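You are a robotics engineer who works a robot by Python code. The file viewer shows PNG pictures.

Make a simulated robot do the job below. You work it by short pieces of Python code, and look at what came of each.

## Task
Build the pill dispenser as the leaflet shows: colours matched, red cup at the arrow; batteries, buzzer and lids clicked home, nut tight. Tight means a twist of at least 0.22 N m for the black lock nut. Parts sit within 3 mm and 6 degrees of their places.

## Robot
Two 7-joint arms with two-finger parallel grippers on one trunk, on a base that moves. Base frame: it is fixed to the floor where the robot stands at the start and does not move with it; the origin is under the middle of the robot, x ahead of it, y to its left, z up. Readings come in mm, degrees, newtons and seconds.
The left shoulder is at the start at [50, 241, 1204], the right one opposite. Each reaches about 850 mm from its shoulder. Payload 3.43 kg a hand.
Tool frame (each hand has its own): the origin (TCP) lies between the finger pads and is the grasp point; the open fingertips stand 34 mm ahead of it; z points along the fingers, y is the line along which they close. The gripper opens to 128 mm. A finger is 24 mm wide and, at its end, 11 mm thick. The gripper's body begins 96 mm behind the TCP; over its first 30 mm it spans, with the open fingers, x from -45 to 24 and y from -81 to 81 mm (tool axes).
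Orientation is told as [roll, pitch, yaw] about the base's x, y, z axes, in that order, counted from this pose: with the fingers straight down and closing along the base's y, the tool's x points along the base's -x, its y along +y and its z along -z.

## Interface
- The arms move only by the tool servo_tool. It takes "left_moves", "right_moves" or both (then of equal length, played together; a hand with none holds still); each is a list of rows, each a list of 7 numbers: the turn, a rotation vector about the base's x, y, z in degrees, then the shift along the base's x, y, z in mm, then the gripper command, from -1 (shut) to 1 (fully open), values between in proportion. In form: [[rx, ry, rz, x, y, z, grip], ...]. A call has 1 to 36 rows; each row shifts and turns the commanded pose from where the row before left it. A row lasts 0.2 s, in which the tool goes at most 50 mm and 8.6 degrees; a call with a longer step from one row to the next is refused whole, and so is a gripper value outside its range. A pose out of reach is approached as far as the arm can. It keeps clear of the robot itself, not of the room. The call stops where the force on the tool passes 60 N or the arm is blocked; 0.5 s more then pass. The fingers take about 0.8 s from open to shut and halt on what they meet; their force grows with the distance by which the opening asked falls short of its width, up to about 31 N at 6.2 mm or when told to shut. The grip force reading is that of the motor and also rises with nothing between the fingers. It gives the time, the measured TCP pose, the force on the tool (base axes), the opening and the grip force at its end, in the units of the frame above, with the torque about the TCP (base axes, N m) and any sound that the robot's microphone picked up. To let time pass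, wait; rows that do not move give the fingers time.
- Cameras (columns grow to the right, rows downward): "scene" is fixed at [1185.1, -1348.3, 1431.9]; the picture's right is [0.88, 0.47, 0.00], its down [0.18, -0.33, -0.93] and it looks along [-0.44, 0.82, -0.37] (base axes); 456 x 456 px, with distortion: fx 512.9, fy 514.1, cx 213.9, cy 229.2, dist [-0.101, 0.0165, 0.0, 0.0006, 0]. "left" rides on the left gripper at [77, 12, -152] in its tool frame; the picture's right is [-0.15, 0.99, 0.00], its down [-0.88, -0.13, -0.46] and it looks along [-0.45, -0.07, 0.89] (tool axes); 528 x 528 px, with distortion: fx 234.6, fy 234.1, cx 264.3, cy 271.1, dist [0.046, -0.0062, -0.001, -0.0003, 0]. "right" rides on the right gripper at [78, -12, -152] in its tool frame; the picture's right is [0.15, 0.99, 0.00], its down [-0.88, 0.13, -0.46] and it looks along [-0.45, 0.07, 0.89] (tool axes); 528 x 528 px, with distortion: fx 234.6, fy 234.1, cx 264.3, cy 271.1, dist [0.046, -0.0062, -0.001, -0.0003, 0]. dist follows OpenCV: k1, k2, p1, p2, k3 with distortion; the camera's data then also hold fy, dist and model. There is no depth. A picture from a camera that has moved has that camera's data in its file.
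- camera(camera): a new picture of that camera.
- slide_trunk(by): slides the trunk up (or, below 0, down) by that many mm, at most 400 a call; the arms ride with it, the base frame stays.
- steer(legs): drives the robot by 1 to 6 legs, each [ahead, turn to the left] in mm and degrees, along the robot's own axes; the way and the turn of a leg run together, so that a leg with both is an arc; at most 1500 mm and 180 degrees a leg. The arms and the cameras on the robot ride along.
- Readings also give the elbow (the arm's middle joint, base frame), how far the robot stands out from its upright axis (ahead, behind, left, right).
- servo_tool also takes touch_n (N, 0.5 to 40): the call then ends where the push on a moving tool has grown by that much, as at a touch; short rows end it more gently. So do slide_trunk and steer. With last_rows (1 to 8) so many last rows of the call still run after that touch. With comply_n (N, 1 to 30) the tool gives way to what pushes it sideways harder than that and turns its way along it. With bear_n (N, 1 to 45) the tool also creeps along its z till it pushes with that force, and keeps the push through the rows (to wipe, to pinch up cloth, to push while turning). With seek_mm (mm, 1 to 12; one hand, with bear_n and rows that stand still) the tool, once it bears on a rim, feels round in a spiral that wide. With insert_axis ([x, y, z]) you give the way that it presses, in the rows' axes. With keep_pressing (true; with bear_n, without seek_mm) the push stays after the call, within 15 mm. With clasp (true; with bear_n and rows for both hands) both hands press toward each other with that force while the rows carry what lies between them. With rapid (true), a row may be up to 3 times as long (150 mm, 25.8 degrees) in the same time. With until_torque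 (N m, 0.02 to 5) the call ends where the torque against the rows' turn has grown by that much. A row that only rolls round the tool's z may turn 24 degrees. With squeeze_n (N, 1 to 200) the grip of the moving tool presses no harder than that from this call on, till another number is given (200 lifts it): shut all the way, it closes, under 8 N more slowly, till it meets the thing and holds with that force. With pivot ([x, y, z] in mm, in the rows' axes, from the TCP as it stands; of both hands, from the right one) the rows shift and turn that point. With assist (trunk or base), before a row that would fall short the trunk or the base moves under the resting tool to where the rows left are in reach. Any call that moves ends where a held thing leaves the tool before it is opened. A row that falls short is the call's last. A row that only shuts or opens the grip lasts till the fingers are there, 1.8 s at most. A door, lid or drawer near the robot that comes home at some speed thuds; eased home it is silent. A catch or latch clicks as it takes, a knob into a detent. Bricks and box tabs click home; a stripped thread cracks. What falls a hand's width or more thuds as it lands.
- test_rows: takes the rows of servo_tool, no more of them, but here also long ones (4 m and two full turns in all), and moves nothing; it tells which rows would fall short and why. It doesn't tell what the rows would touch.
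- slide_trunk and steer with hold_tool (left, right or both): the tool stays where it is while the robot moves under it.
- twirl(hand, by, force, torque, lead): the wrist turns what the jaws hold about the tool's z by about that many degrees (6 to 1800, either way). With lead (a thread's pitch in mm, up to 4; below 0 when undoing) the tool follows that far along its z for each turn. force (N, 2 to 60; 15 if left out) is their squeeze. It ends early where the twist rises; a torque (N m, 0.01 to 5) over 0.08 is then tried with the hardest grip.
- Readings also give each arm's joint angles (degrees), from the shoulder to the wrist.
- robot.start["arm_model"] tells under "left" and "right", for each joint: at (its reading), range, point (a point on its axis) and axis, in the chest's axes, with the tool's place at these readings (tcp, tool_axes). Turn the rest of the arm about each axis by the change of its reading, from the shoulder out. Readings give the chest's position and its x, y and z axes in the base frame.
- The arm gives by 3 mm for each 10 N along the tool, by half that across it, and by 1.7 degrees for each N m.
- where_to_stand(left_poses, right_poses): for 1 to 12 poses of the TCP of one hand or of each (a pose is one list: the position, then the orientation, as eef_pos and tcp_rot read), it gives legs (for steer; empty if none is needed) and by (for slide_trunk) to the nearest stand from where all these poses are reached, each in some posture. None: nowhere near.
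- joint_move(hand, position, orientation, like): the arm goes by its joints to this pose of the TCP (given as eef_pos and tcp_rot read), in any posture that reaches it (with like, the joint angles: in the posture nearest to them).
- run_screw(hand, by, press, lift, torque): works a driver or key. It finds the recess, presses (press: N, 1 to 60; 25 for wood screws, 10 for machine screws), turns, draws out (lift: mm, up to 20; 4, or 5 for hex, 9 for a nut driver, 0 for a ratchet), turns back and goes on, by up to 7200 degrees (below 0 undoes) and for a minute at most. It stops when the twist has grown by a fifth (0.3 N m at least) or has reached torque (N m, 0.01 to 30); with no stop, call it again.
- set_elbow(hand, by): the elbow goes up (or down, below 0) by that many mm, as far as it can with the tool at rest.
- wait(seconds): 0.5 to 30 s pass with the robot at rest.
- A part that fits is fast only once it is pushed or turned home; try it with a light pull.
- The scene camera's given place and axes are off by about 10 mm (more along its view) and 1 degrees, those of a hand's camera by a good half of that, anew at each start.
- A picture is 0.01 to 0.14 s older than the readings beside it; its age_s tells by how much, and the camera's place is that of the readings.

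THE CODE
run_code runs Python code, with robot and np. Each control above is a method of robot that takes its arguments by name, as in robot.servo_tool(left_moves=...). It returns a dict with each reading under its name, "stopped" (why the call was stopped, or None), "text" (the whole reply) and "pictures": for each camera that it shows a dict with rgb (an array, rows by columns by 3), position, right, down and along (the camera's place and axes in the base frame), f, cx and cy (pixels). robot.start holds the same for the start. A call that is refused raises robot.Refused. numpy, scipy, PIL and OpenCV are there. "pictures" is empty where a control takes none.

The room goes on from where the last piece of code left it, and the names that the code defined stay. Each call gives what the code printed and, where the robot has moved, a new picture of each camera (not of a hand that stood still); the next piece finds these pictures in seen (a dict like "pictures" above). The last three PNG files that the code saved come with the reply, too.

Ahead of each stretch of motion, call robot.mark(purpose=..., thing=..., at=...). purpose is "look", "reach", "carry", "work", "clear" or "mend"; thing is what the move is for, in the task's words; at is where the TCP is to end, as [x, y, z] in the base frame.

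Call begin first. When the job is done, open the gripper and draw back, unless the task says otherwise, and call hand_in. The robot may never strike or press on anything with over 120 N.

Request:
begin()

```text
The code runs in /workdir/runs/start0.
time_s: 0.0
left_eef_pos: [365.3, -67.8, 1143.8]
left_tcp_rot: [0.0, 0.0, 0.0]
left_wrist_force: [-0.5, 0.6, -0.7]
left_torque: [0.03, -0.05, 0.01]
left_grip_width: 128.0
left_finger_force: 0.0
left_joint angles: [114.9, 1.1, -85.1, 85.1, -65.4, 96.9, -93.3]
left_elbow: [330.2, 224.6, 1338.9]
right_eef_pos: [313.5, -400.2, 1105.2]
right_tcp_rot: [-0.1, 0.0, -0.1]
right_wrist_force: [0.5, -0.3, 0.3]
right_torque: [0.01, 0.01, 0.04]
right_grip_width: 128.0
right_finger_force: 0.0
right_joint angles: [-3.9, 96.4, 28.1, 120.6, -71.5, 107.1, -144.8]
right_elbow: [71.0, -549.8, 1244.9]
trunk travel left (down, up): [-375.0, 26.0]
robot x, y, heading: [1.6, 1.9, 0.3]
stands out: [411.0, 280.0, 294.0, 613.0]
chest position: [-0.2, 0.4, 1203.2]
chest axes: [[1.0, 0.0, 0.0], [0.0, 1.0, 0.0], [0.0, 0.0, 1.0]]
at 0 s; pictures: scene, right, left
```

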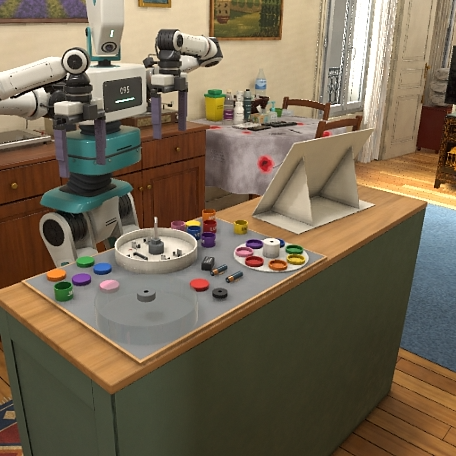

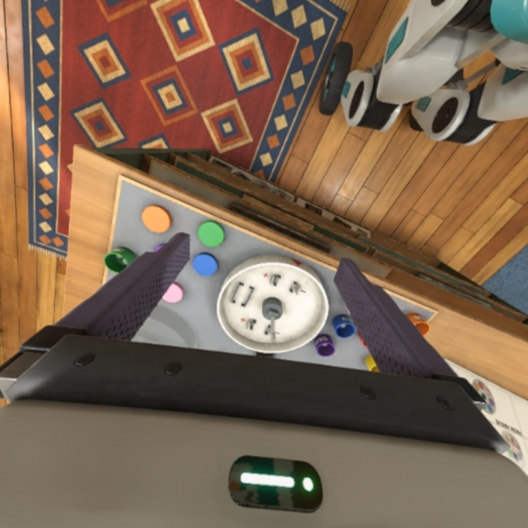

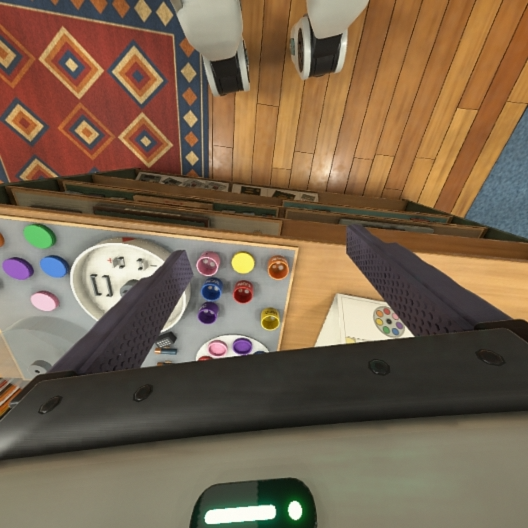

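```python
import cv2, os, json
from PIL import Image
print(os.getcwd())
S=robot.start
print(S.keys())
for k,v in S.items():
    if k not in('pictures','text'): print(k, v if k!='arm_model' else json.dumps(v,default=lambda a:np.round(a,2).tolist()))
P=S['pictures']
for k,p in P.items():
    print(k,{a:(b if a!='rgb' else b.shape) for a,b in p.items()})
def crop(p,x0,y0,x1,y1,s,name):
    im=Image.fromarray(p['rgb']).crop((x0,y0,x1,y1)).resize(((x1-x0)*s,(y1-y0)*s),Image.LANCZOS)
    im.save(name)
crop(P['scene'],0,170,340,380,4,'a.png')
crop(P['left'],0,200,440,400,3,'b.png')
crop(P['right'],80,170,528,470,3,'c.png')
```

```text
/workdir/runs/start0
dict_keys(['stopped', 'text', 'time_s', 'left_eef_pos', 'left_tcp_rot', 'left_wrist_force', 'left_torque', 'left_grip_width', 'left_finger_force', 'left_joint angles', 'left_elbow', 'right_eef_pos', 'right_tcp_rot', 'right_wrist_force', 'right_torque', 'right_grip_width', 'right_finger_force', 'right_joint angles', 'right_elbow', 'trunk travel left (down, up)', 'robot x, y, heading', 'stands out', 'chest position', 'chest axes', 'pictures', 'arm_model'])
stopped None
time_s 0.0
left_eef_pos [365.3, -67.8, 1143.8]
left_tcp_rot [0.0, 0.0, 0.0]
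left_wrist_force [-0.5, 0.6, -0.7]
left_torque [0.03, -0.05, 0.01]
left_grip_width 128.0
left_finger_force 0.0
left_joint angles [114.9, 1.1, -85.1, 85.1, -65.4, 96.9, -93.3]
left_elbow [330.2, 224.6, 1338.9]
right_eef_pos [313.5, -400.2, 1105.2]
right_tcp_rot [-0.1, 0.0, -0.1]
right_wrist_force [0.5, -0.3, 0.3]
right_torque [0.01, 0.01, 0.04]
right_grip_width 128.0
right_finger_force 0.0
right_joint angles [-3.9, 96.4, 28.1, 120.6, -71.5, 107.1, -144.8]
right_elbow [71.0, -549.8, 1244.9]
trunk travel left (down, up) [-375.0, 26.0]
robot x, y, heading [1.6, 1.9, 0.3]
stands out [411.0, 280.0, 294.0, 613.0]
chest position [-0.2, 0.4, 1203.2]
chest axes [[1.0, 0.0, 0.0], [0.0, 1.0, 0.0], [0.0, 0.0, 1.0]]
arm_model {"left": {"at": [114.89, 1.06, -85.1, 85.1, -65.43, 96.92, -93.31], "range": [[-66.0, 170.0], [-23.0, 147.0], [-147.0, 147.0], [2.0, 144.0], [-164.0, 164.0], [-115.0, 115.0], [-172.0, 172.0]], "point": [[50.0, 176.8, 0.0], [50.0, 241.2, 0.0], [134.3, 242.9, 39.1], [330.8, 227.0, 132.1], [354.5, 133.9, 152.0], [366.4, -68.3, 176.6], [366.3, -68.3, 121.6]], "axis": [[0.0, -1.0, 0.0], [-0.4209, 0.0, 0.9071], [-0.907, -0.0185, -0.4208], [0.4207, -0.0853, -0.9032], [-0.0584, 0.991, -0.1208], [0.9983, 0.0587, -0.0008], [0.0008, 0.0003, 1.0]], "slides": [false, false, false, false, false, false, false], "tcp": [366.2, -68.3, -59.4], "tool_axes": [[-1.0, -0.001, 0.0008], [-0.001, 1.0, -0.0003], [-0.0008, -0.0003, -1.0]]}, "right": {"at": [-3.9, 96.37, 28.1, 120.6, -71.54, 107.08, -144.76], "range": [[-66.0, 170.0], [-23.0, 147.0], [-147.0, 147.0], [2.0, 144.0], [-164.0, 164.0], [-115.0, 115.0], [-172.0, 172.0]], "point": [[50.0, -176.7, 0.0], [50.0, -241.1, 0.0], [50.7, -333.6, 10.3], [70.6, -548.2, 42.5], [155.0, -511.9, 76.7], [314.3, -399.5, 136.7], [314.3, -399.5, 81.7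]], "axis": [[0.0, -1.0, 0.0], [-0.9977, 0.0, 0.068], [0.0075, -0.9938, 0.1107], [-0.4103, 0.0979, 0.9067], [0.781, 0.5509, 0.294], [-0.5765, 0.8171, 0.0002], [0.0001, 0.0003, -1.0]], "slides": [false, false, false, false, false, false, false], "tcp": [314.3, -399.4, -99.3], "tool_axes": [[-1.0, 0.0006, -0.0001], [0.0006, 1.0, 0.0003], [0.0001, 0.0003, -1.0]]}}
scene {'position': array([ 1185.1, -1348.3,  1431.9]), 'right': array([0.8803, 0.4744, 0.    ]), 'down': array([ 0.1776, -0.3296, -0.9273]), 'along': array([-0.4399,  0.8163, -0.3744]), 'f': 512.9, 'cx': 213.9, 'cy': 229.2, 'fy': 514.1, 'dist': array([-0.101 ,  0.0165,  0.    ,  0.0006,  0.    ]), 'model': 'radial', 'age_s': 0.099, 'rgb': (456, 456, 3)}
right {'position': array([ 236.8, -411.3, 1257.4]), 'right': array([-1.460e-01,  9.893e-01,  9.000e-04]), 'down': array([0.8799, 0.1294, 0.4571]), 'along': array([ 0.4521,  0.0675, -0.8894]), 'f': 234.6, 'cx': 264.3, 'cy': 271.1, 'fy': 234.1, 'dist': array([ 0.046 , -0.0062, -0.001 , -0.0003,  0.    ]), 'model': 'radial', 'age_s': 0.05, 'rgb': (528, 528, 3)}
left {'position': array([ 288.6,  -57.1, 1296.2]), 'right': array([ 1.459e-01,  9.893e-01, -5.000e-04]), 'down': array([ 0.8811, -0.1298,  0.4546]), 'along': array([ 0.4497, -0.0668, -0.8907]), 'f': 234.6, 'cx': 264.3, 'cy': 271.1, 'fy': 234.1, 'dist': array([ 0.046 , -0.0062, -0.001 , -0.0003,  0.    ]), 'model': 'radial', 'age_s': 0.038, 'rgb': (528, 528, 3)}
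at 0 s; pictures: a.png, b.png, c.png
```

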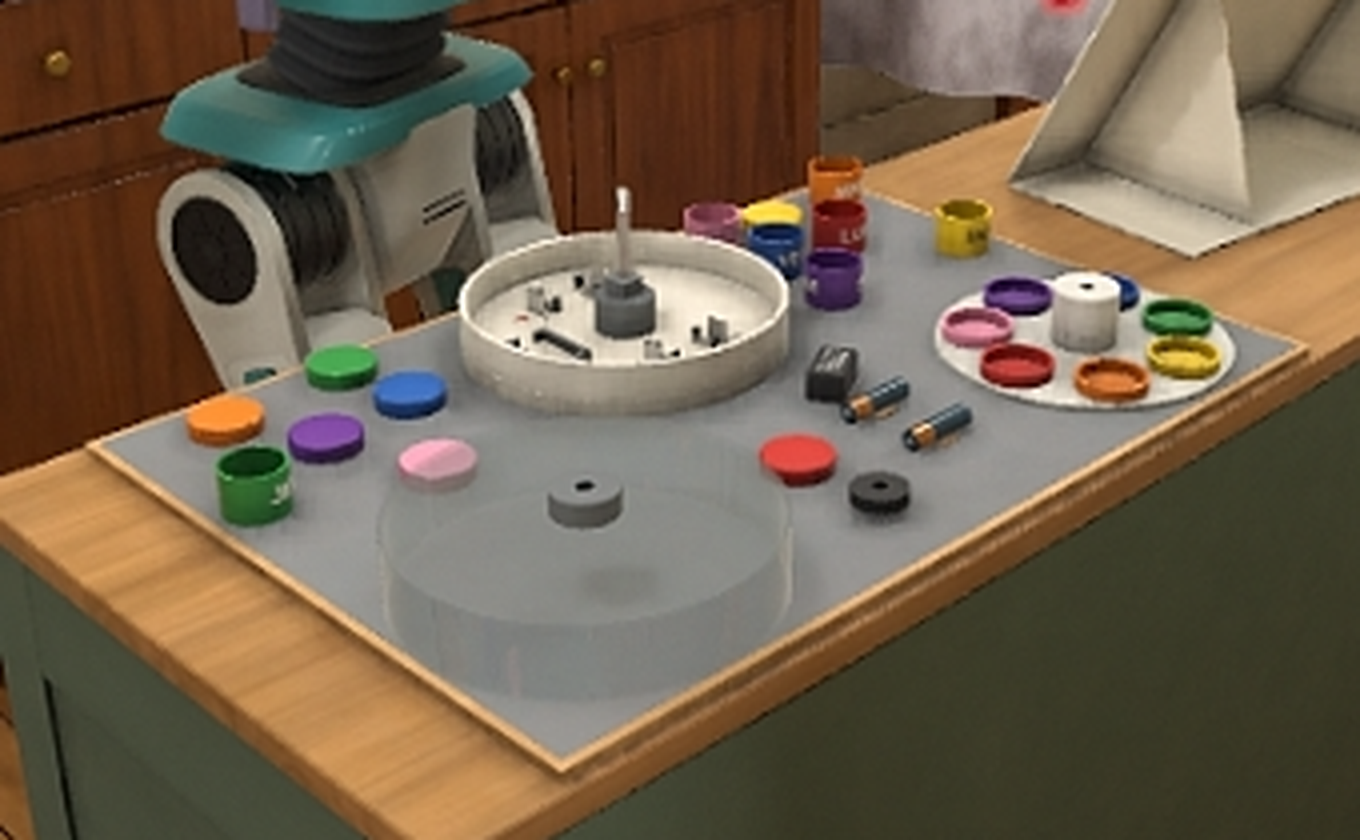

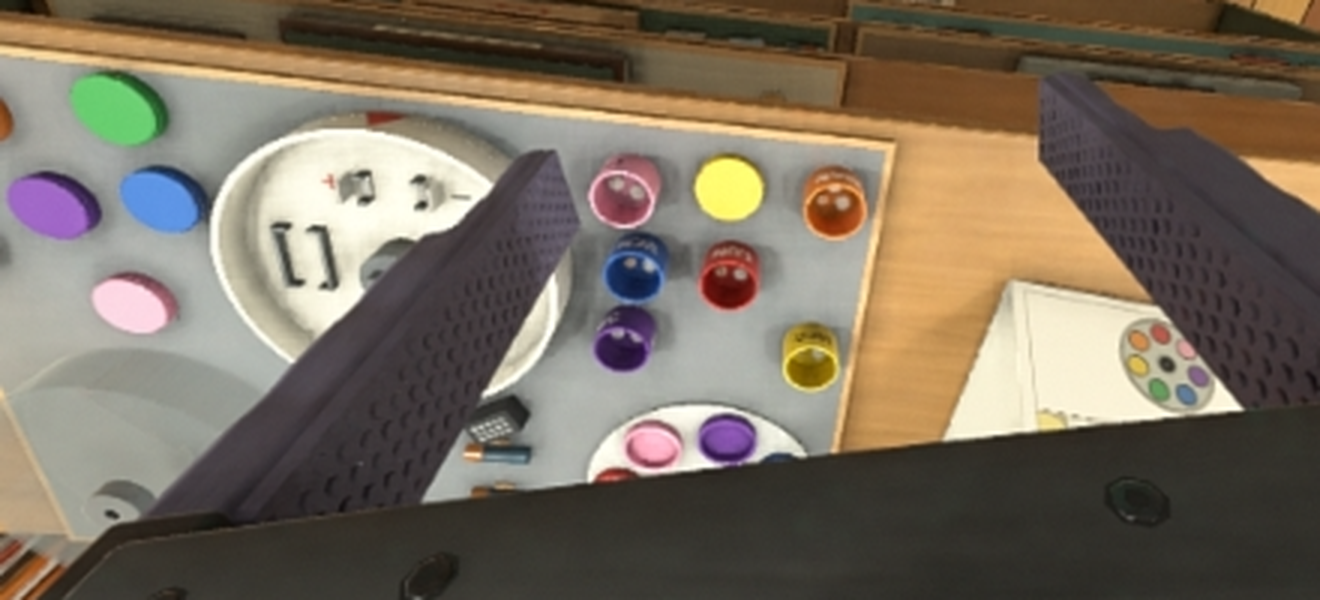

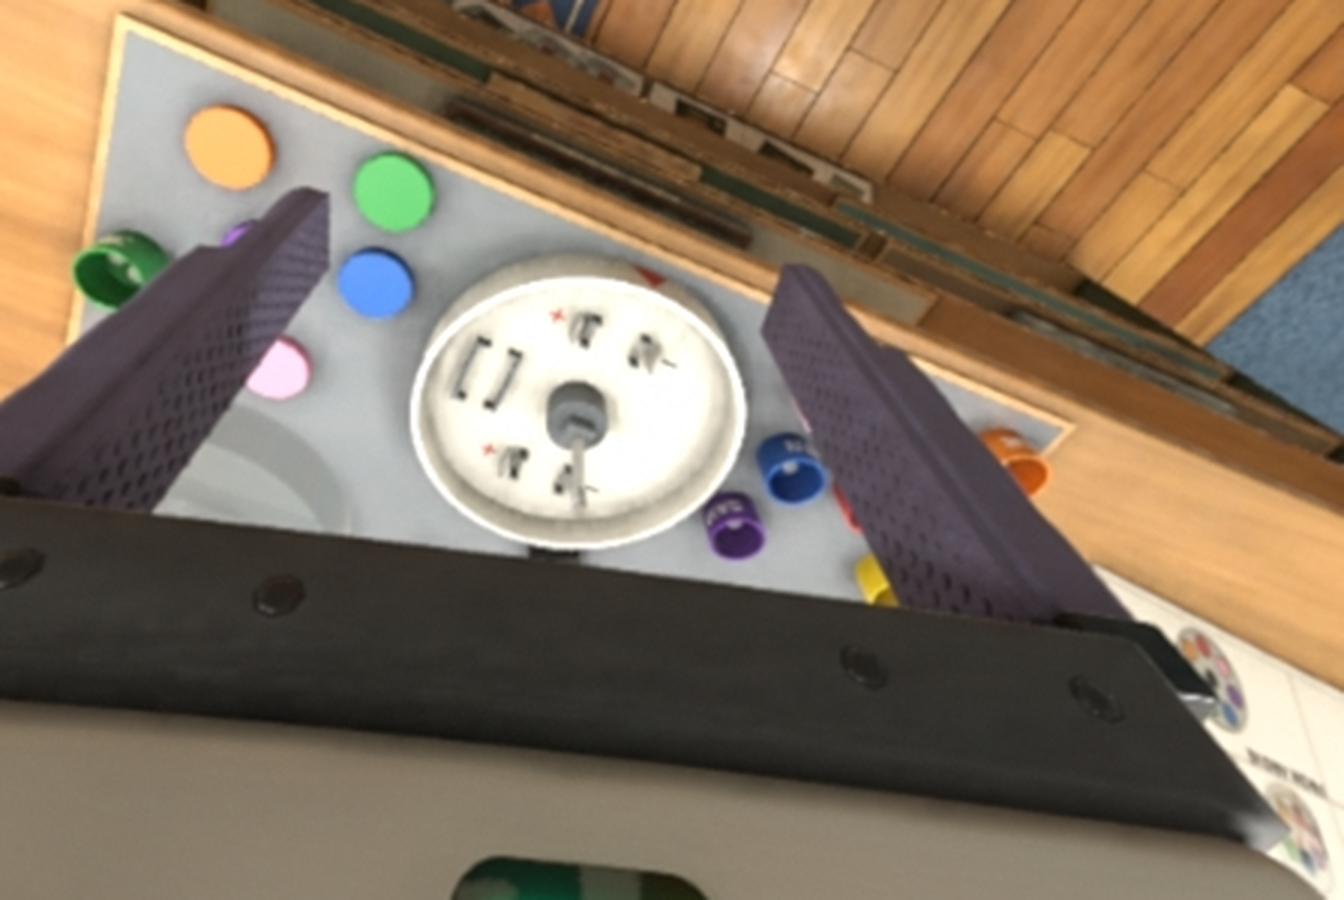

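```python
from scipy.spatial.transform import Rotation as Rot
from scipy.optimize import least_squares
np.set_printoptions(precision=2,suppress=True,linewidth=150)
def Kof(p): return np.array([[p['f'],0,p['cx']],[0,p.get('fy',p['f']),p['cy']],[0,0,1.]])
def Rof(p): return np.array([p['right'],p['down'],p['along']])
def ray(p,u,v):
    n=cv2.undistortPointsIter(np.array([[[u,v]]],float),Kof(p),np.array(p['dist'],float),None,None,(3,50,1e-9))[0,0]
    d=Rof(p).T@np.array([n[0],n[1],1.]); return np.array(p['position'],float),d/np.linalg.norm(d)
def onz(p,u,v,z):
    o,d=ray(p,u,v); return o+d*(z-o[2])/d[2]
def proj(p,X):
    X=np.atleast_2d(np.array(X,float)); c=(X-p['position'])@Rof(p).T
    uv,_=cv2.projectPoints(c,np.zeros(3),np.zeros(3),Kof(p),np.array(p['dist'],float)); return uv[:,0]
def tri(*obs):
    A=np.zeros((3,3));b=np.zeros(3);rs=[]
    for p,u,v in obs:
        o,d=ray(p,u,v);M=np.eye(3)-np.outer(d,d);A+=M;b+=M@o;rs.append((o,M))
    X=np.linalg.solve(A,b); return X,[round(float(np.linalg.norm(M@(X-o))),1) for o,M in rs]
sc,L0,R0=P['scene'],P['left'],P['right']
def s_(x,y): return (sc,x/4-0.5,170+y/4-0.5)
def l_(x,y): return (L0,x/3-0.5,200+y/3-0.5)
def r_(x,y): return (R0,80+x/3-0.5,170+y/3-0.5)
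print('green lid',tri(s_(341,362),l_(116,108),r_(393,192)))
print('blue lid',tri(s_(409,389),l_(160,200),r_(375,284)))
print('pink lid',tri(s_(437,459),l_(132,303)))
print('orange lid',tri(s_(225,413),r_(228,147)))
print('yellow lid',tri(s_(772,212),l_(729,188)))
print('mat corner near right',tri(s_(87,444),r_(120,15)))
print('mat corner near left',tri(l_(895,142),r_(1076,428)))
print('purple cup top',tri(s_(834,257),l_(622,348),r_(737,538)))
print('blue cup top',tri(s_(777,232),l_(634,276),r_(793,480)))
print('orange cup top',tri(s_(835,163),l_(835,214),r_(1020,473)))
print('pin top',tri(s_(623,190),r_(581,503)))
print('cover hub',tri(s_(584,486),l_(113,514)))
print('leaflet corner',tri(s_(1010,186),l_(1010,282)))
crop(P['scene'],230,110,400,240,6,'a.png')
```

```text
green lid (array([ 365.55, -483.14,  883.11]), [11.4, 7.0, 5.6])
blue lid (array([ 425.1 , -490.89,  882.72]), [10.2, 6.9, 4.0])
pink lid (array([ 494.29, -552.86,  880.75]), [8.3, 8.3])
orange lid (array([ 351.93, -573.15,  886.36]), [9.1, 9.1])
yellow lid (array([ 464.78, -130.59,  884.58]), [7.1, 7.1])
mat corner near right (array([ 295.59, -627.88,  874.38]), [11.5, 11.5])
mat corner near left (array([472.16, -17.64, 861.13]), [7.2, 7.2])
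purple cup top (array([ 571.87, -229.69,  902.05]), [6.9, 9.4, 7.2])
blue cup top (array([ 515.97, -207.61,  901.92]), [8.1, 9.9, 7.6])
orange cup top (array([486.81, -70.8 , 905.12]), [8.4, 9.7, 7.9])
pin top (array([ 487.49, -361.01,  981.16]), [1.3, 1.3])
cover hub (array([ 636.22, -606.05,  928.2 ]), [7.5, 7.5])
leaflet corner (array([574.37,  51.06, 866.89]), [6.9, 6.9])
at 0 s; pictures: a.png
```

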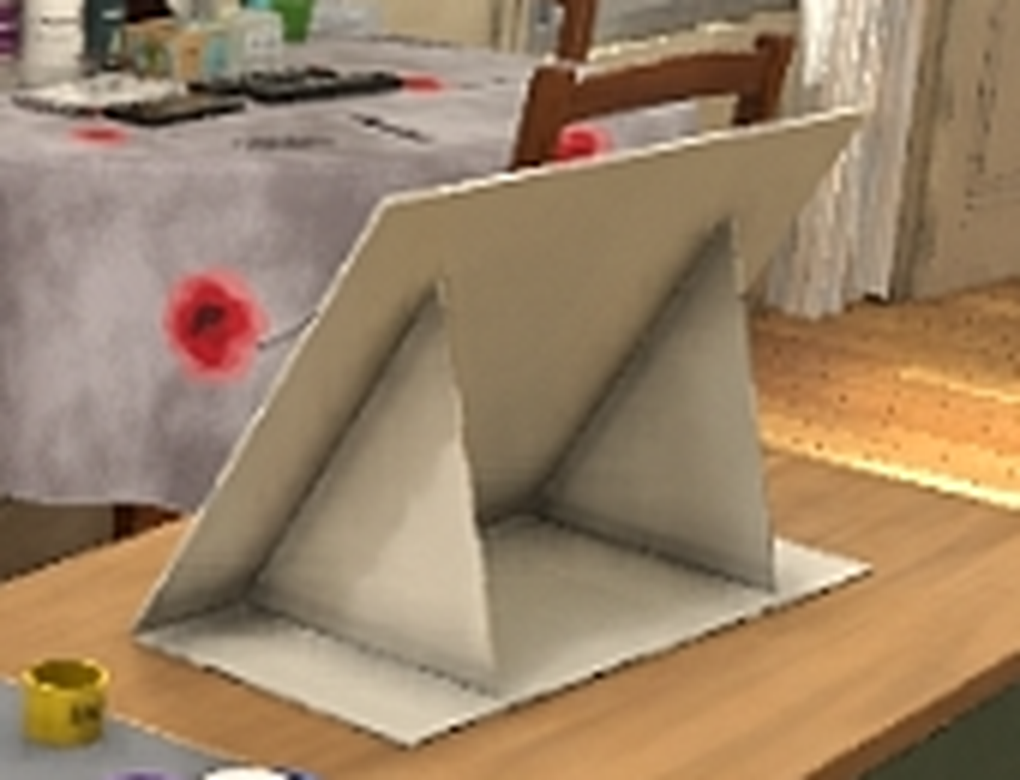

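```python
def s2(x,y): return (sc,230+x/6-0.5,110+y/6-0.5)
for n,a in dict(fl=s2(135,635),bl=s2(410,745),br=s2(872,568)).items(): print(n,onz(*a,866))
for n,a in dict(m1=s_(87,444),m2=s_(563,770),m3=s_(1308,349),t1=(sc,112,389),t2=(sc,427,203),t3=(sc,0,290)).items(): print(n,onz(*a,868))
# top corners of the leaflet
for a in (s2(385,205),s2(862,110)):
    for z in (1000,1050,1100): print(z,onz(*a,z))
```

```text
fl [570.78  45.42 866.  ]
bl [750.19 -29.64 866.  ]
br [892.97 343.23 866.  ]
m1 [ 272.66 -623.85  868.  ]
m2 [ 708.06 -742.76  868.  ]
m3 [ 871.28 -148.05  868.  ]
t1 [ 710.32 -826.68  868.  ]
t2 [1051.98  438.4   868.  ]
t3 [ 265.43 -681.87  868.  ]
1000 [ 531.3   513.61 1000.  ]
1050 [ 606.99  298.07 1050.  ]
1100 [ 682.68   82.52 1100.  ]
1000 [ 731.89 1007.58 1000.  ]
1050 [ 784.36  734.85 1050.  ]
1100 [ 836.83  462.11 1100.  ]
at 0 s; pictures: none, as the robot has not moved
```

```python
from scipy.spatial.transform import Slerp
R00=np.diag([-1.,1,-1])
def RT(rpy): return Rot.from_euler('xyz',rpy,degrees=True).as_matrix()@R00
def RPY(R): return Rot.from_matrix(R@R00).as_euler('xyz',degrees=True)
last={'r':S}
GR={'left':1.0,'right':1.0}
LOG=[]
def upd(r,show=True,hand=None):
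    last['r']=r
    if show:
        for h in ([hand] if hand else ['left','right']):
            print(h,'pos',r[h+'_eef_pos'],'rot',r[h+'_tcp_rot'],'F',r[h+'_wrist_force'],'T',r[h+'_torque'],'w',r[h+'_grip_width'],'gf',r[h+'_finger_force'])
        ex=[l for l in r['text'].split('\n') if not any(l.startswith(x) for x in('left_','right_','time_s','trunk travel','robot x','stands out','chest '))]
        print('t',r['time_s'],'stopped:',r['stopped'],'|',' / '.join(ex))
    return r
def pos(h): return np.array(last['r'][h+'_eef_pos'],float)
def rot(h): return np.array(last['r'][h+'_tcp_rot'],float)
def gw(w): return float(np.clip(w/64.-1,-1,1))
def path(p0,r0,g0,wps,v=45.,w=7.5,blend=30.,n=None):
    """wps: list of (pos,rpy,grip or None). Rounded corners, eased ends."""
    Ps=[np.array(p0,float)];Rs=[Rot.from_euler('xyz',r0,degrees=True)];Gs=[g0]
    for wp in wps:
        Ps.append(np.array(wp[0],float))
        Rs.append(Rs[-1] if len(wp)<2 or wp[1] is None else Rot.from_euler('xyz',wp[1],degrees=True))
        Gs.append(Gs[-1] if len(wp)<3 or wp[2] is None else wp[2])
    T=[0.]
    for i in range(1,len(Ps)):
        a=np.degrees((Rs[i]*Rs[i-1].inv()).magnitude())
        T.append(T[-1]+max(np.linalg.norm(Ps[i]-Ps[i-1])/v,a/w,1e-3))
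    T=np.array(T);Ps=np.array(Ps);sl=Slerp(T,Rot.concatenate(Rs))
    tot=T[-1]
    N=n or int(np.ceil(tot+1.5))
    u=np.arange(N+1)/N
    e=min(0.5,1.5/N)
    vm=1/(1-e)
    s=np.where(u<e,vm*u*u/(2*e),np.where(u>1-e,1-vm*(1-u)**2/(2*e),vm*(u-e/2)))*tot
    s=np.clip(s,0,tot)
    def PP(t): return np.array([np.interp(t,T,Ps[:,k]) for k in range(3)]).T
    pts=[]
    for t in s:
        b=min(blend/v,t,tot-t)
        pts.append(PP(np.linspace(t-b,t+b,9)).mean(0))
    pts=np.array(pts);rs=sl(s);gs=np.interp(s,T,Gs)
    rows=[]
    for i in range(1,N+1):
        rows.append([*np.degrees((rs[i]*rs[i-1].inv()).as_rotvec()),*(pts[i]-pts[i-1]),float(gs[i])])
    return [[float(x) for x in r] for r in rows]
def mk(h,wps,**k): return path(pos(h),rot(h),GR[h],wps,**k)
def run(h,rows,show=True,**kw):
    r=robot.servo_tool(**{h+'_moves':rows},**kw); GR[h]=rows[-1][6]
    for k,p in r['pictures'].items():
        if k==h: LOG.append((h,p,np.array(r[h+'_eef_pos']),np.array(r[h+'_tcp_rot'])))
    return upd(r,show,h)
def go(h,wps,v=45.,w=7.5,blend=30.,**kw): return run(h,mk(h,wps,v=v,w=w,blend=blend),**kw)
def test(h,wps,**k):
    r=robot.test_rows(**{h+'_moves':mk(h,wps,**k)}); print(r['text'])
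test('left',[([640,220,1108],[0,-55,-21])])
```

```text
every row is in reach
at 0 s; pictures: scene
```

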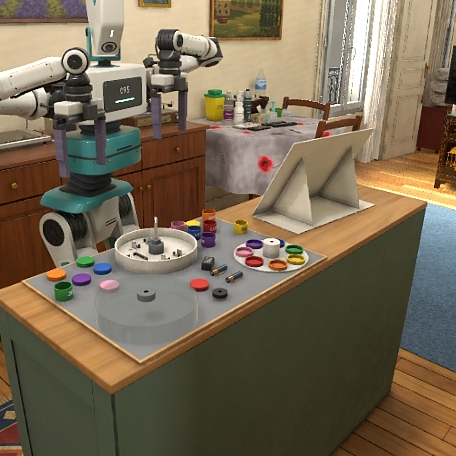

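```python
robot.mark(purpose='look',thing='leaflet',at=[635,222,1105])
r=go('left',[([635,222,1105],[0,-55,-21])])
print(r['pictures'].keys())
p=robot.camera(camera='left')['pictures']['left']
Image.fromarray(p['rgb'][::-1,::-1][160:]).resize((528*3,368*3),Image.LANCZOS).save('a.png')
```

```text
left pos [637.6, 223.5, 1105.6] rot [0.2, -55.1, -21.0] F [-0.7, -0.2, 0.5] T [0.01, 0.0, 0.0] w 128.0 gf 0.0
t 2.9 stopped: None | left joints allow a turn about the tool's z of: [30.0, -360.0]
dict_keys([])
at 3 s; pictures: scene, left, a.png
```

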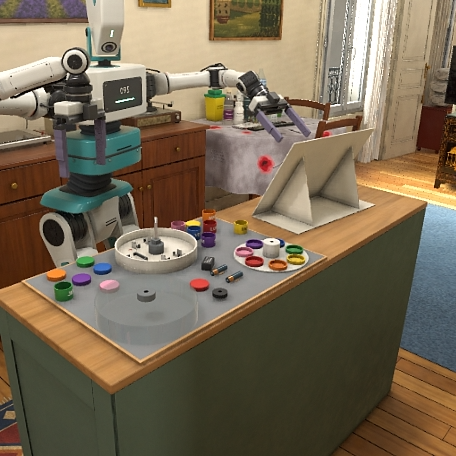

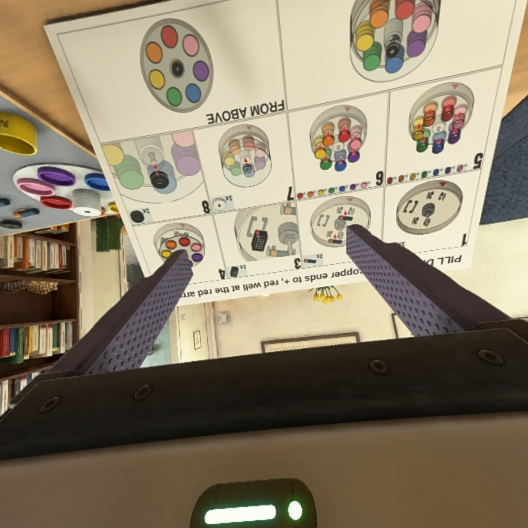

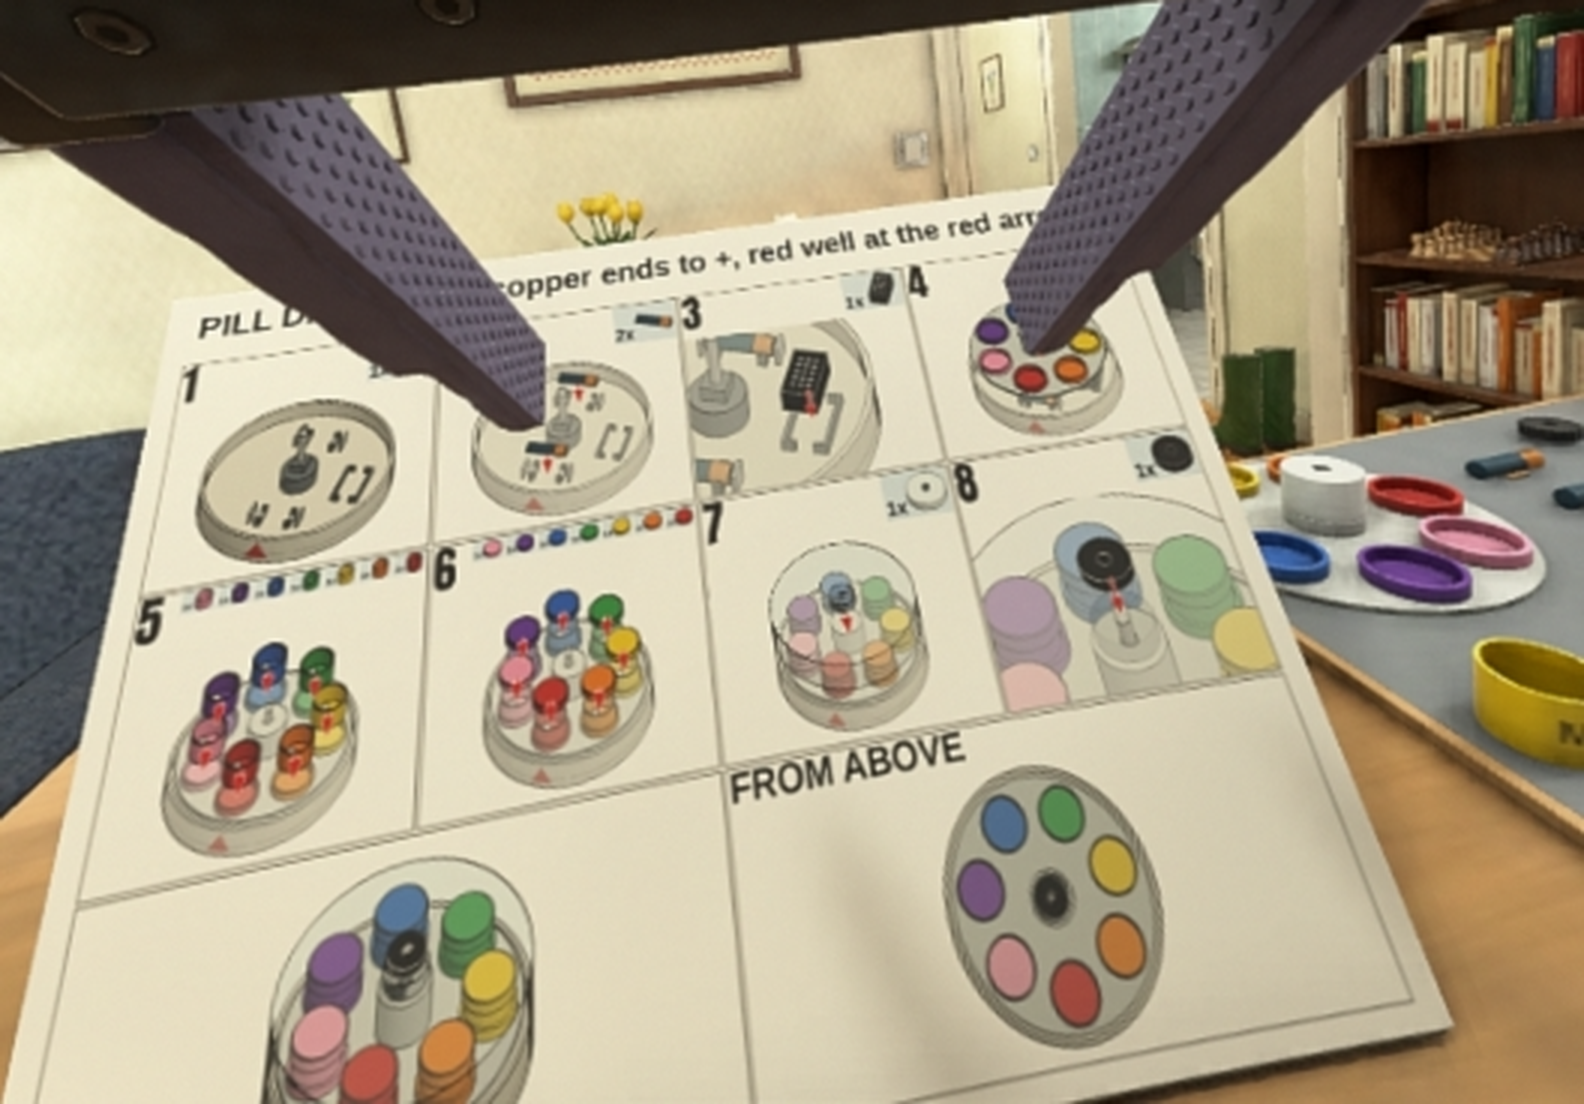

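```python
def snap(cam,n=4):
    ps=[robot.camera(camera=cam)['pictures'][cam] for i in range(n)]
    p=dict(ps[-1]); p['rgb']=np.mean([q['rgb'].astype(float) for q in ps],0).round().astype(np.uint8)
    if cam!='scene': p['tcp']=pos(cam); p['rpy']=rot(cam)
    return p
LF=snap('left')
def plane_view(p,O,ex,ey,W,H,s,name=None):
    xs,ys=np.meshgrid((np.arange(int(W*s))+.5)/s,(np.arange(int(H*s))+.5)/s)
    X=np.array(O)+xs[...,None]*np.array(ex)+ys[...,None]*np.array(ey)
    c=(X-p['position'])@Rof(p).T
    x=c[...,0]/c[...,2];y=c[...,1]/c[...,2];r2=x*x+y*y;k1,k2,p1,p2,k3=p['dist']
    f=1+k1*r2+k2*r2*r2
    u=p['f']*(x*f+2*p1*x*y+p2*(r2+2*x*x))+p['cx'];v=p['fy']*(y*f+p1*(r2+2*y*y)+2*p2*x*y)+p['cy']
    im=cv2.remap(p['rgb'],u.astype(np.float32),v.astype(np.float32),cv2.INTER_LANCZOS4)
    if name: Image.fromarray(im).save(name)
    return im
ex=np.array([-0.357,-0.934,0]);ey=np.array([-0.934*.5,0.357*.5,-0.866])
O=np.array([571,45,866.])-ex*430-ey*310
im=plane_view(LF,O,ex,ey,460,220,3.6,'a.png')
im=plane_view(LF,O+ex*100+ey*10,ex,ey,240,110,6.5,'b.png')
```

```text
at 3 s; pictures: a.png, b.png
```

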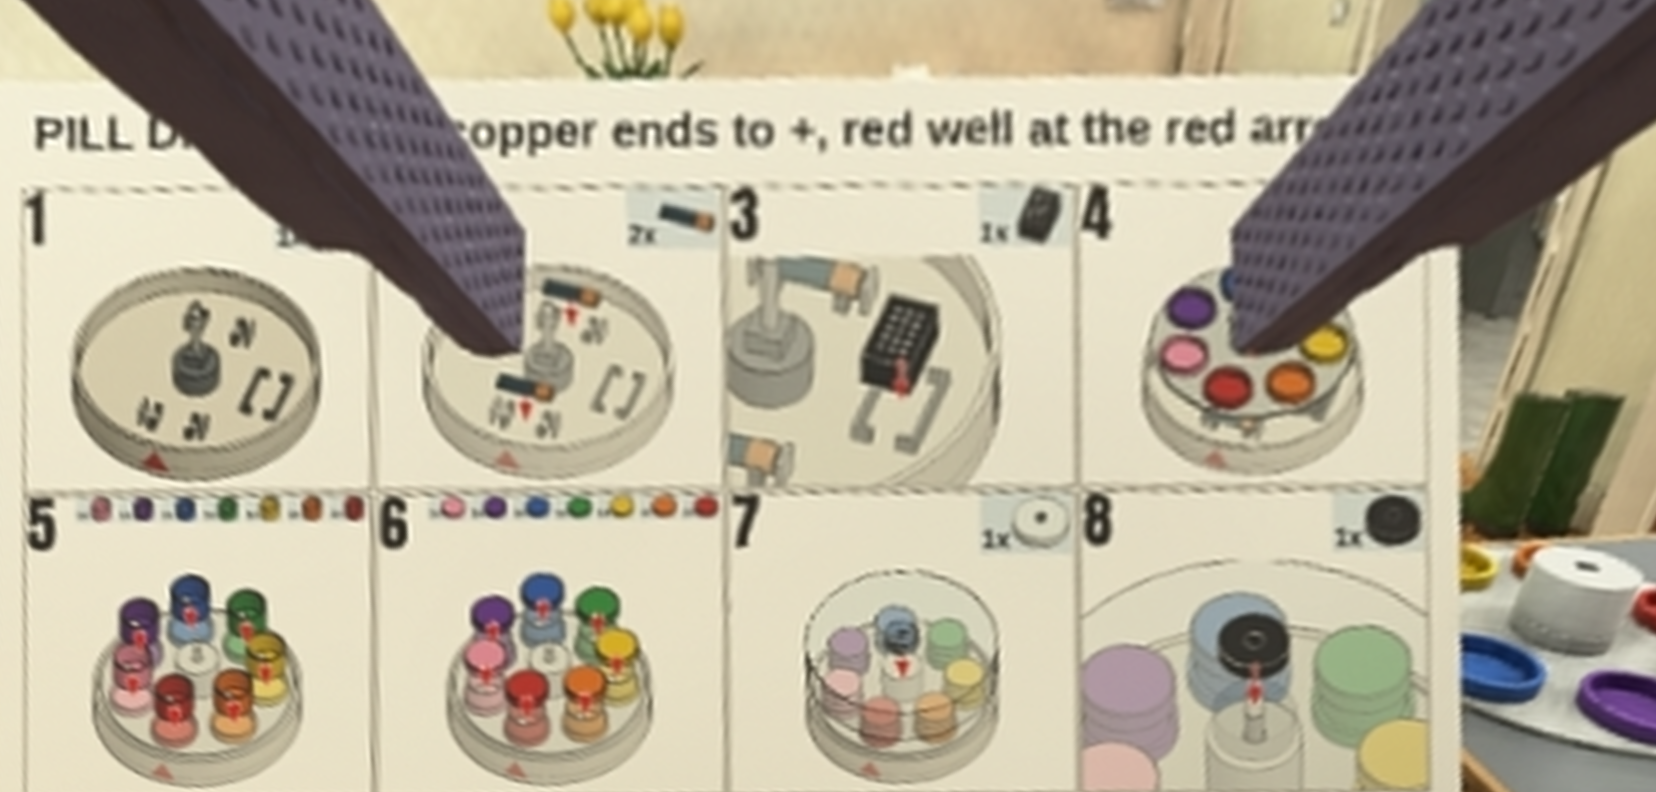

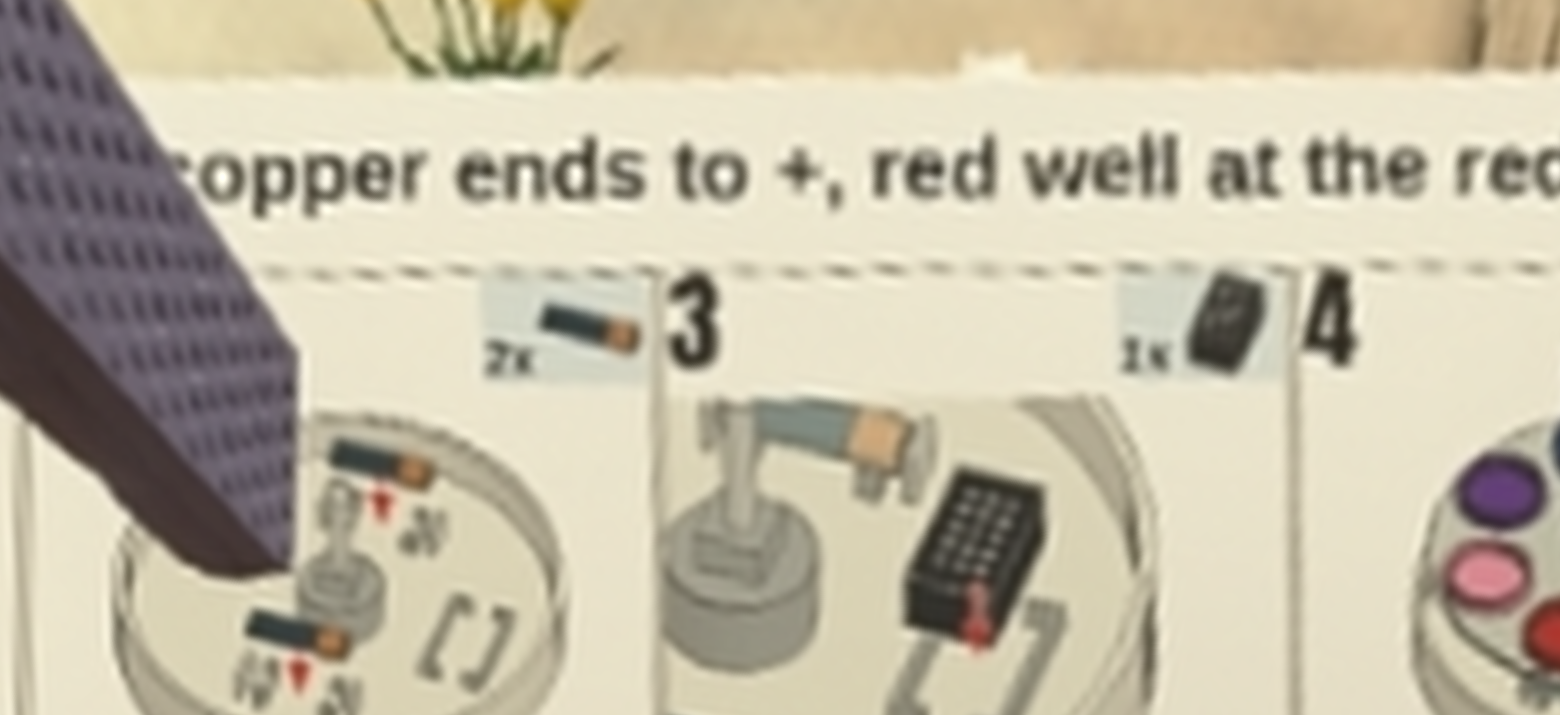

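```python
# floor map from both start pictures: rows = base x, cols = base y
a=plane_view(L0,[-300,600,0],[0,-1,0],[1,0,0],1500,1100,0.6)
b=plane_view(R0,[-300,600,0],[0,-1,0],[1,0,0],1500,1100,0.6)
def grid(im,O,s,step,flip=False):
    im=im.copy()
    for x in range(-300,801,step):
        cv2.line(im,(0,int((x-O[0])*s)),(im.shape[1],int((x-O[0])*s)),(255,255,0),1);cv2.putText(im,str(x),(2,int((x-O[0])*s)-2),0,.4,(255,255,255))
    for y in range(-900,601,step*2):
        cv2.line(im,(int((O[1]-y)*s),0),(int((O[1]-y)*s),im.shape[0]),(255,255,0),1);cv2.putText(im,str(y),(int((O[1]-y)*s)+2,12),0,.4,(255,255,255))
    return im
Image.fromarray(np.hstack([grid(a,[-300,600],.6,100),grid(b,[-300,600],.6,100)])).save('a.png')
crop(L0,0,0,528,260,3,'b.png');crop(R0,60,0,528,340,3,'c.png')
for n,a in dict(bat1=s_(874,400),bat2=s_(937,426),buz=s_(832,362)).items(): print(n,onz(*a,880))
print('carousel',onz(*s_(1086,286),915),'nut',onz(*s_(880,486),882),'redlid',onz(*s_(798,453),880),'green cup',onz(*s_(253,460),902),'yellow cup',onz(*s_(963,208),902))
```

```text
bat1 [ 668.01 -367.97  880.  ]
bat2 [ 716.51 -380.58  880.  ]
buz [ 620.02 -333.49  880.  ]
carousel [ 743.96 -222.83  915.  ] nut [ 722.47 -463.76  882.  ] redlid [ 661.46 -448.45  880.  ] green cup [ 423.7  -635.53  902.  ] yellow cup [ 601.08 -105.36  902.  ]
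at 3 s; pictures: a.png, b.png, c.png
```

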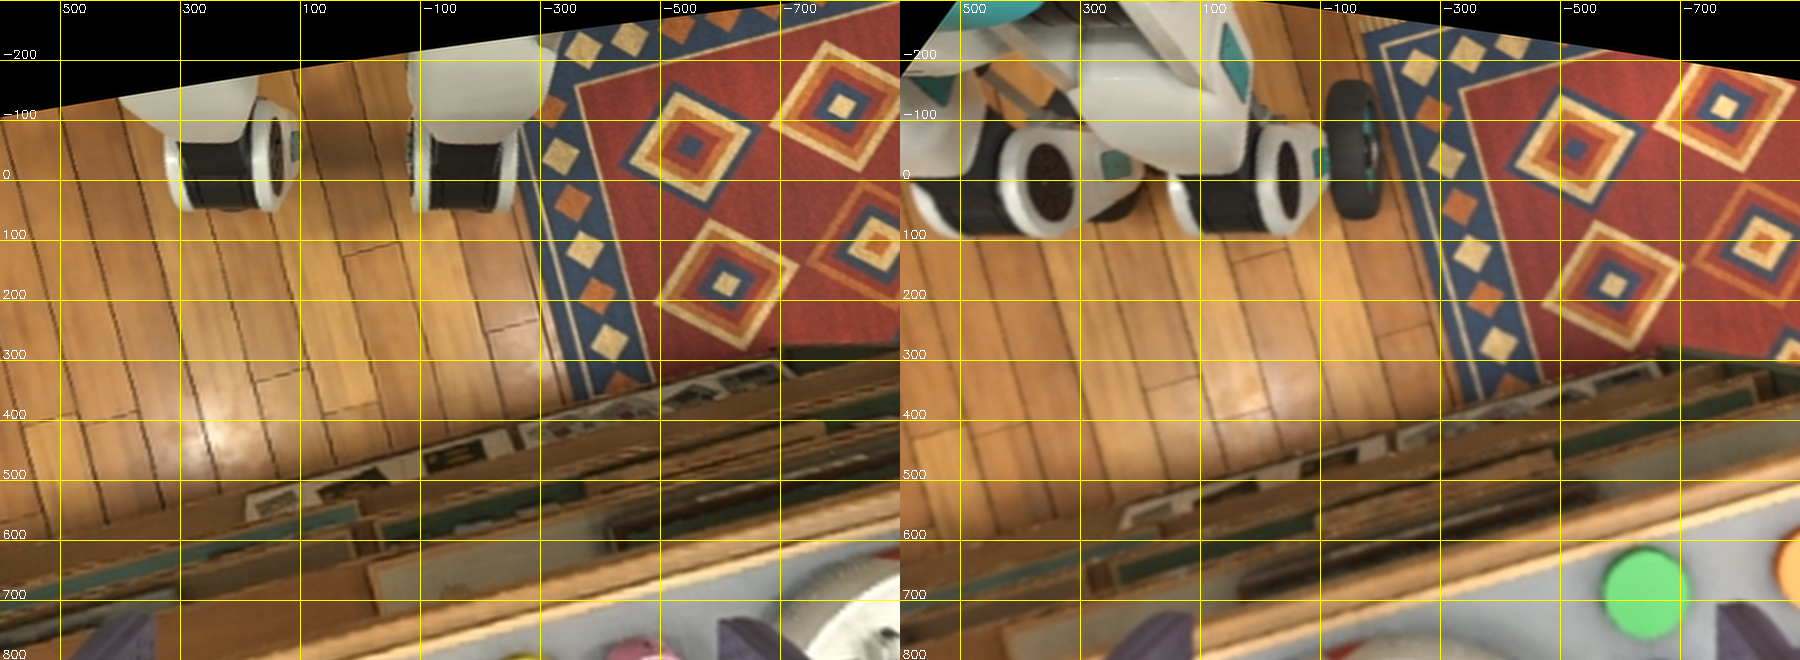

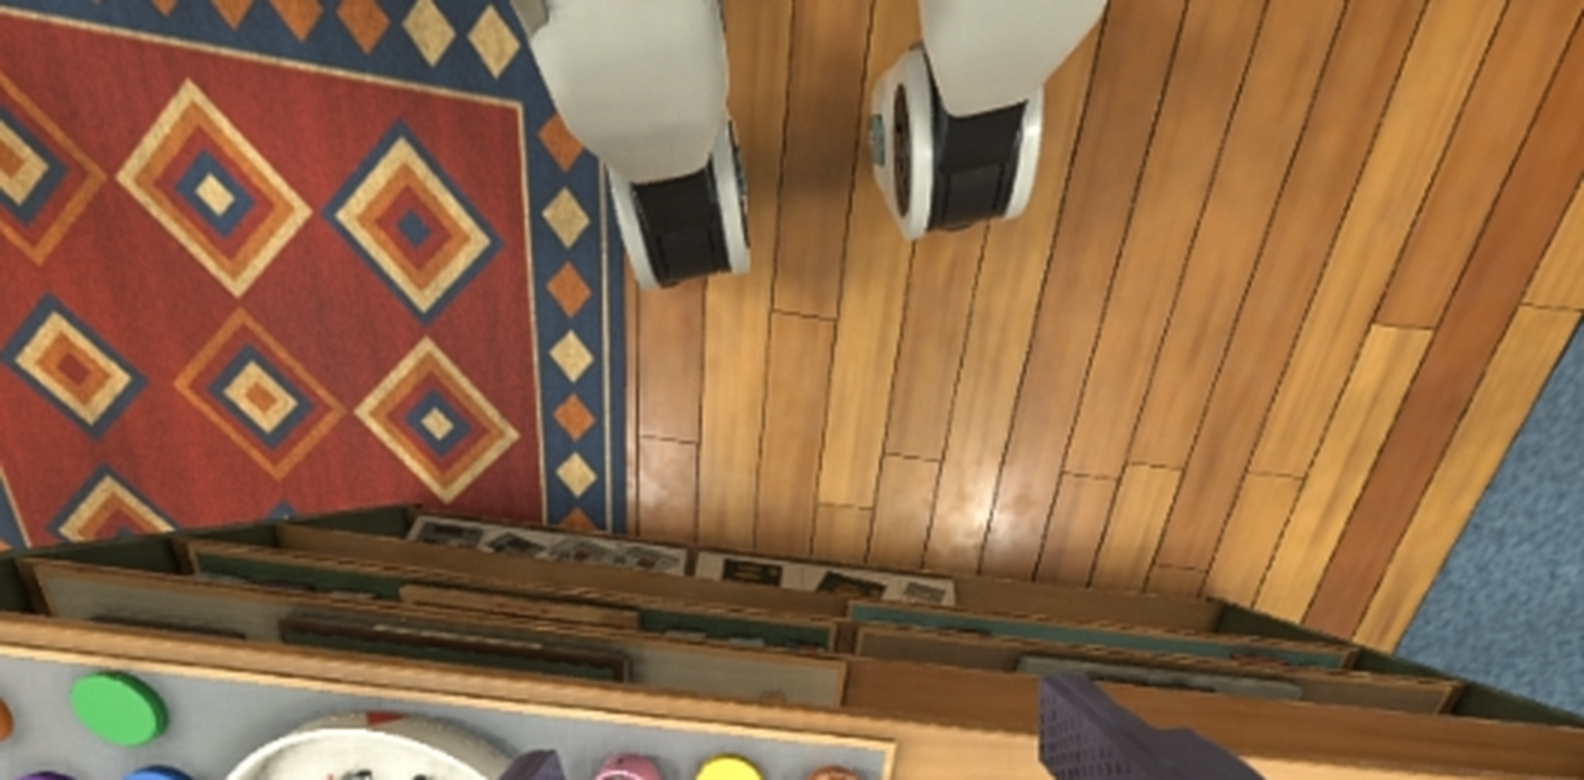

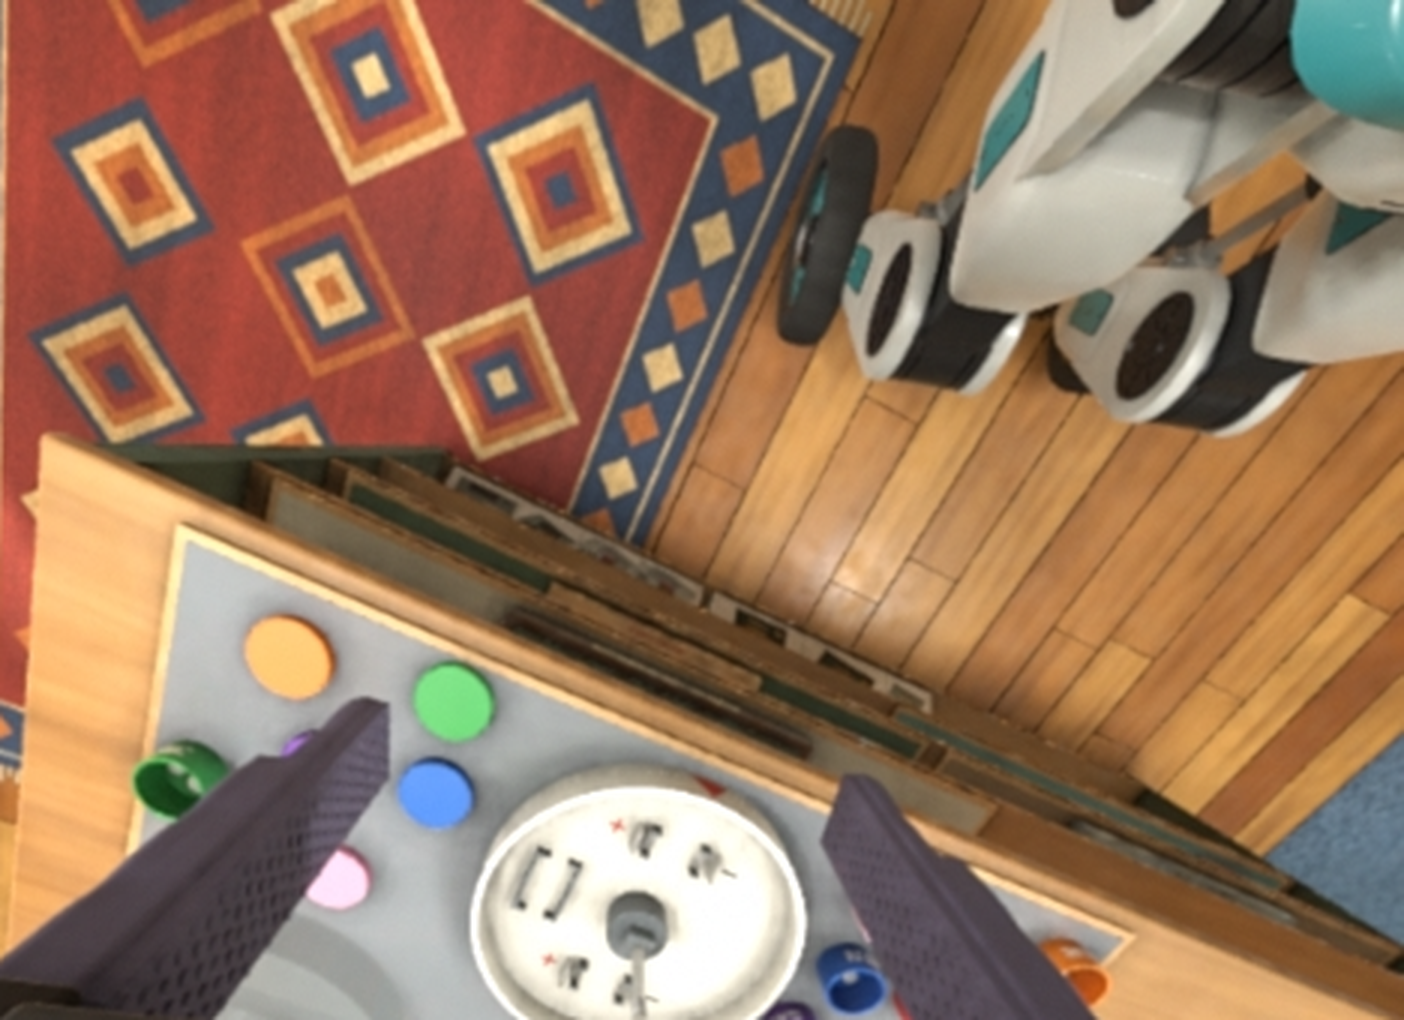

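```python
def top(p,c,z,half=60,s=8,name=None,step=10,marks=(),ang=0):
    """top view at height z; up = +x, left = +y (turned by ang)"""
    a=np.radians(ang);ux=np.array([np.cos(a),np.sin(a),0]);uy=np.array([-np.sin(a),np.cos(a),0])
    O=np.array([c[0],c[1],z])+half*ux+half*uy
    im=plane_view(p,O,-uy,-ux,2*half,2*half,s).copy()
    n=im.shape[0]
    if step:
        for k in range(-(half//step),half//step+1):
            q=int((half-k*step)*s)
            cv2.line(im,(q,0),(q,8),(255,255,0),1);cv2.line(im,(0,q),(8,q),(255,255,0),1)
            cv2.putText(im,str(k*step),(q-10,20),0,.4,(255,0,255));cv2.putText(im,str(k*step),(10,q+4),0,.4,(255,0,255))
            for j in range(-(half//step),half//step+1): cv2.circle(im,(q,int((half-j*step)*s)),1,(255,0,255),-1)
    for m in marks:
        d=np.array([m[0]-c[0],m[1]-c[1],0]);q=((half-d@uy)*s-.5,(half-d@ux)*s-.5)
        if len(m)>2: cv2.circle(im,(int(q[0]*16),int(q[1]*16)),int(m[2]*s*16),(0,255,255),1,cv2.LINE_AA,4)
        cv2.drawMarker(im,(int(round(q[0])),int(round(q[1]))),(0,255,255),0,9)
    if name: Image.fromarray(im).save(name)
    return im
top(R0,[487,-355],875,120,5,'a.png',20,ang=-16)
top(L0,[600,-250],875,220,3,'b.png',20,ang=-16)
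print(robot.where_to_stand(right_poses=[[744,-215,915,0,0,-106],[722,-456,905,0,0,-106],[636,-606,950,0,0,-106],[487,-361,910,0,0,-106],[352,-573,905,0,0,-106],[601,-97,915,0,0,-106],[487,-361,1080,0,0,-106]]))
```

```text
{'stopped': None, 'text': 'legs: [[150.0, 0.0], [0.0, 30.0]]\nby: 0.0', 'legs': [[150.0, 0.0], [0.0, 30.0]], 'by': 0.0, 'pictures': {}}
at 3 s; pictures: scene, a.png, b.png
```

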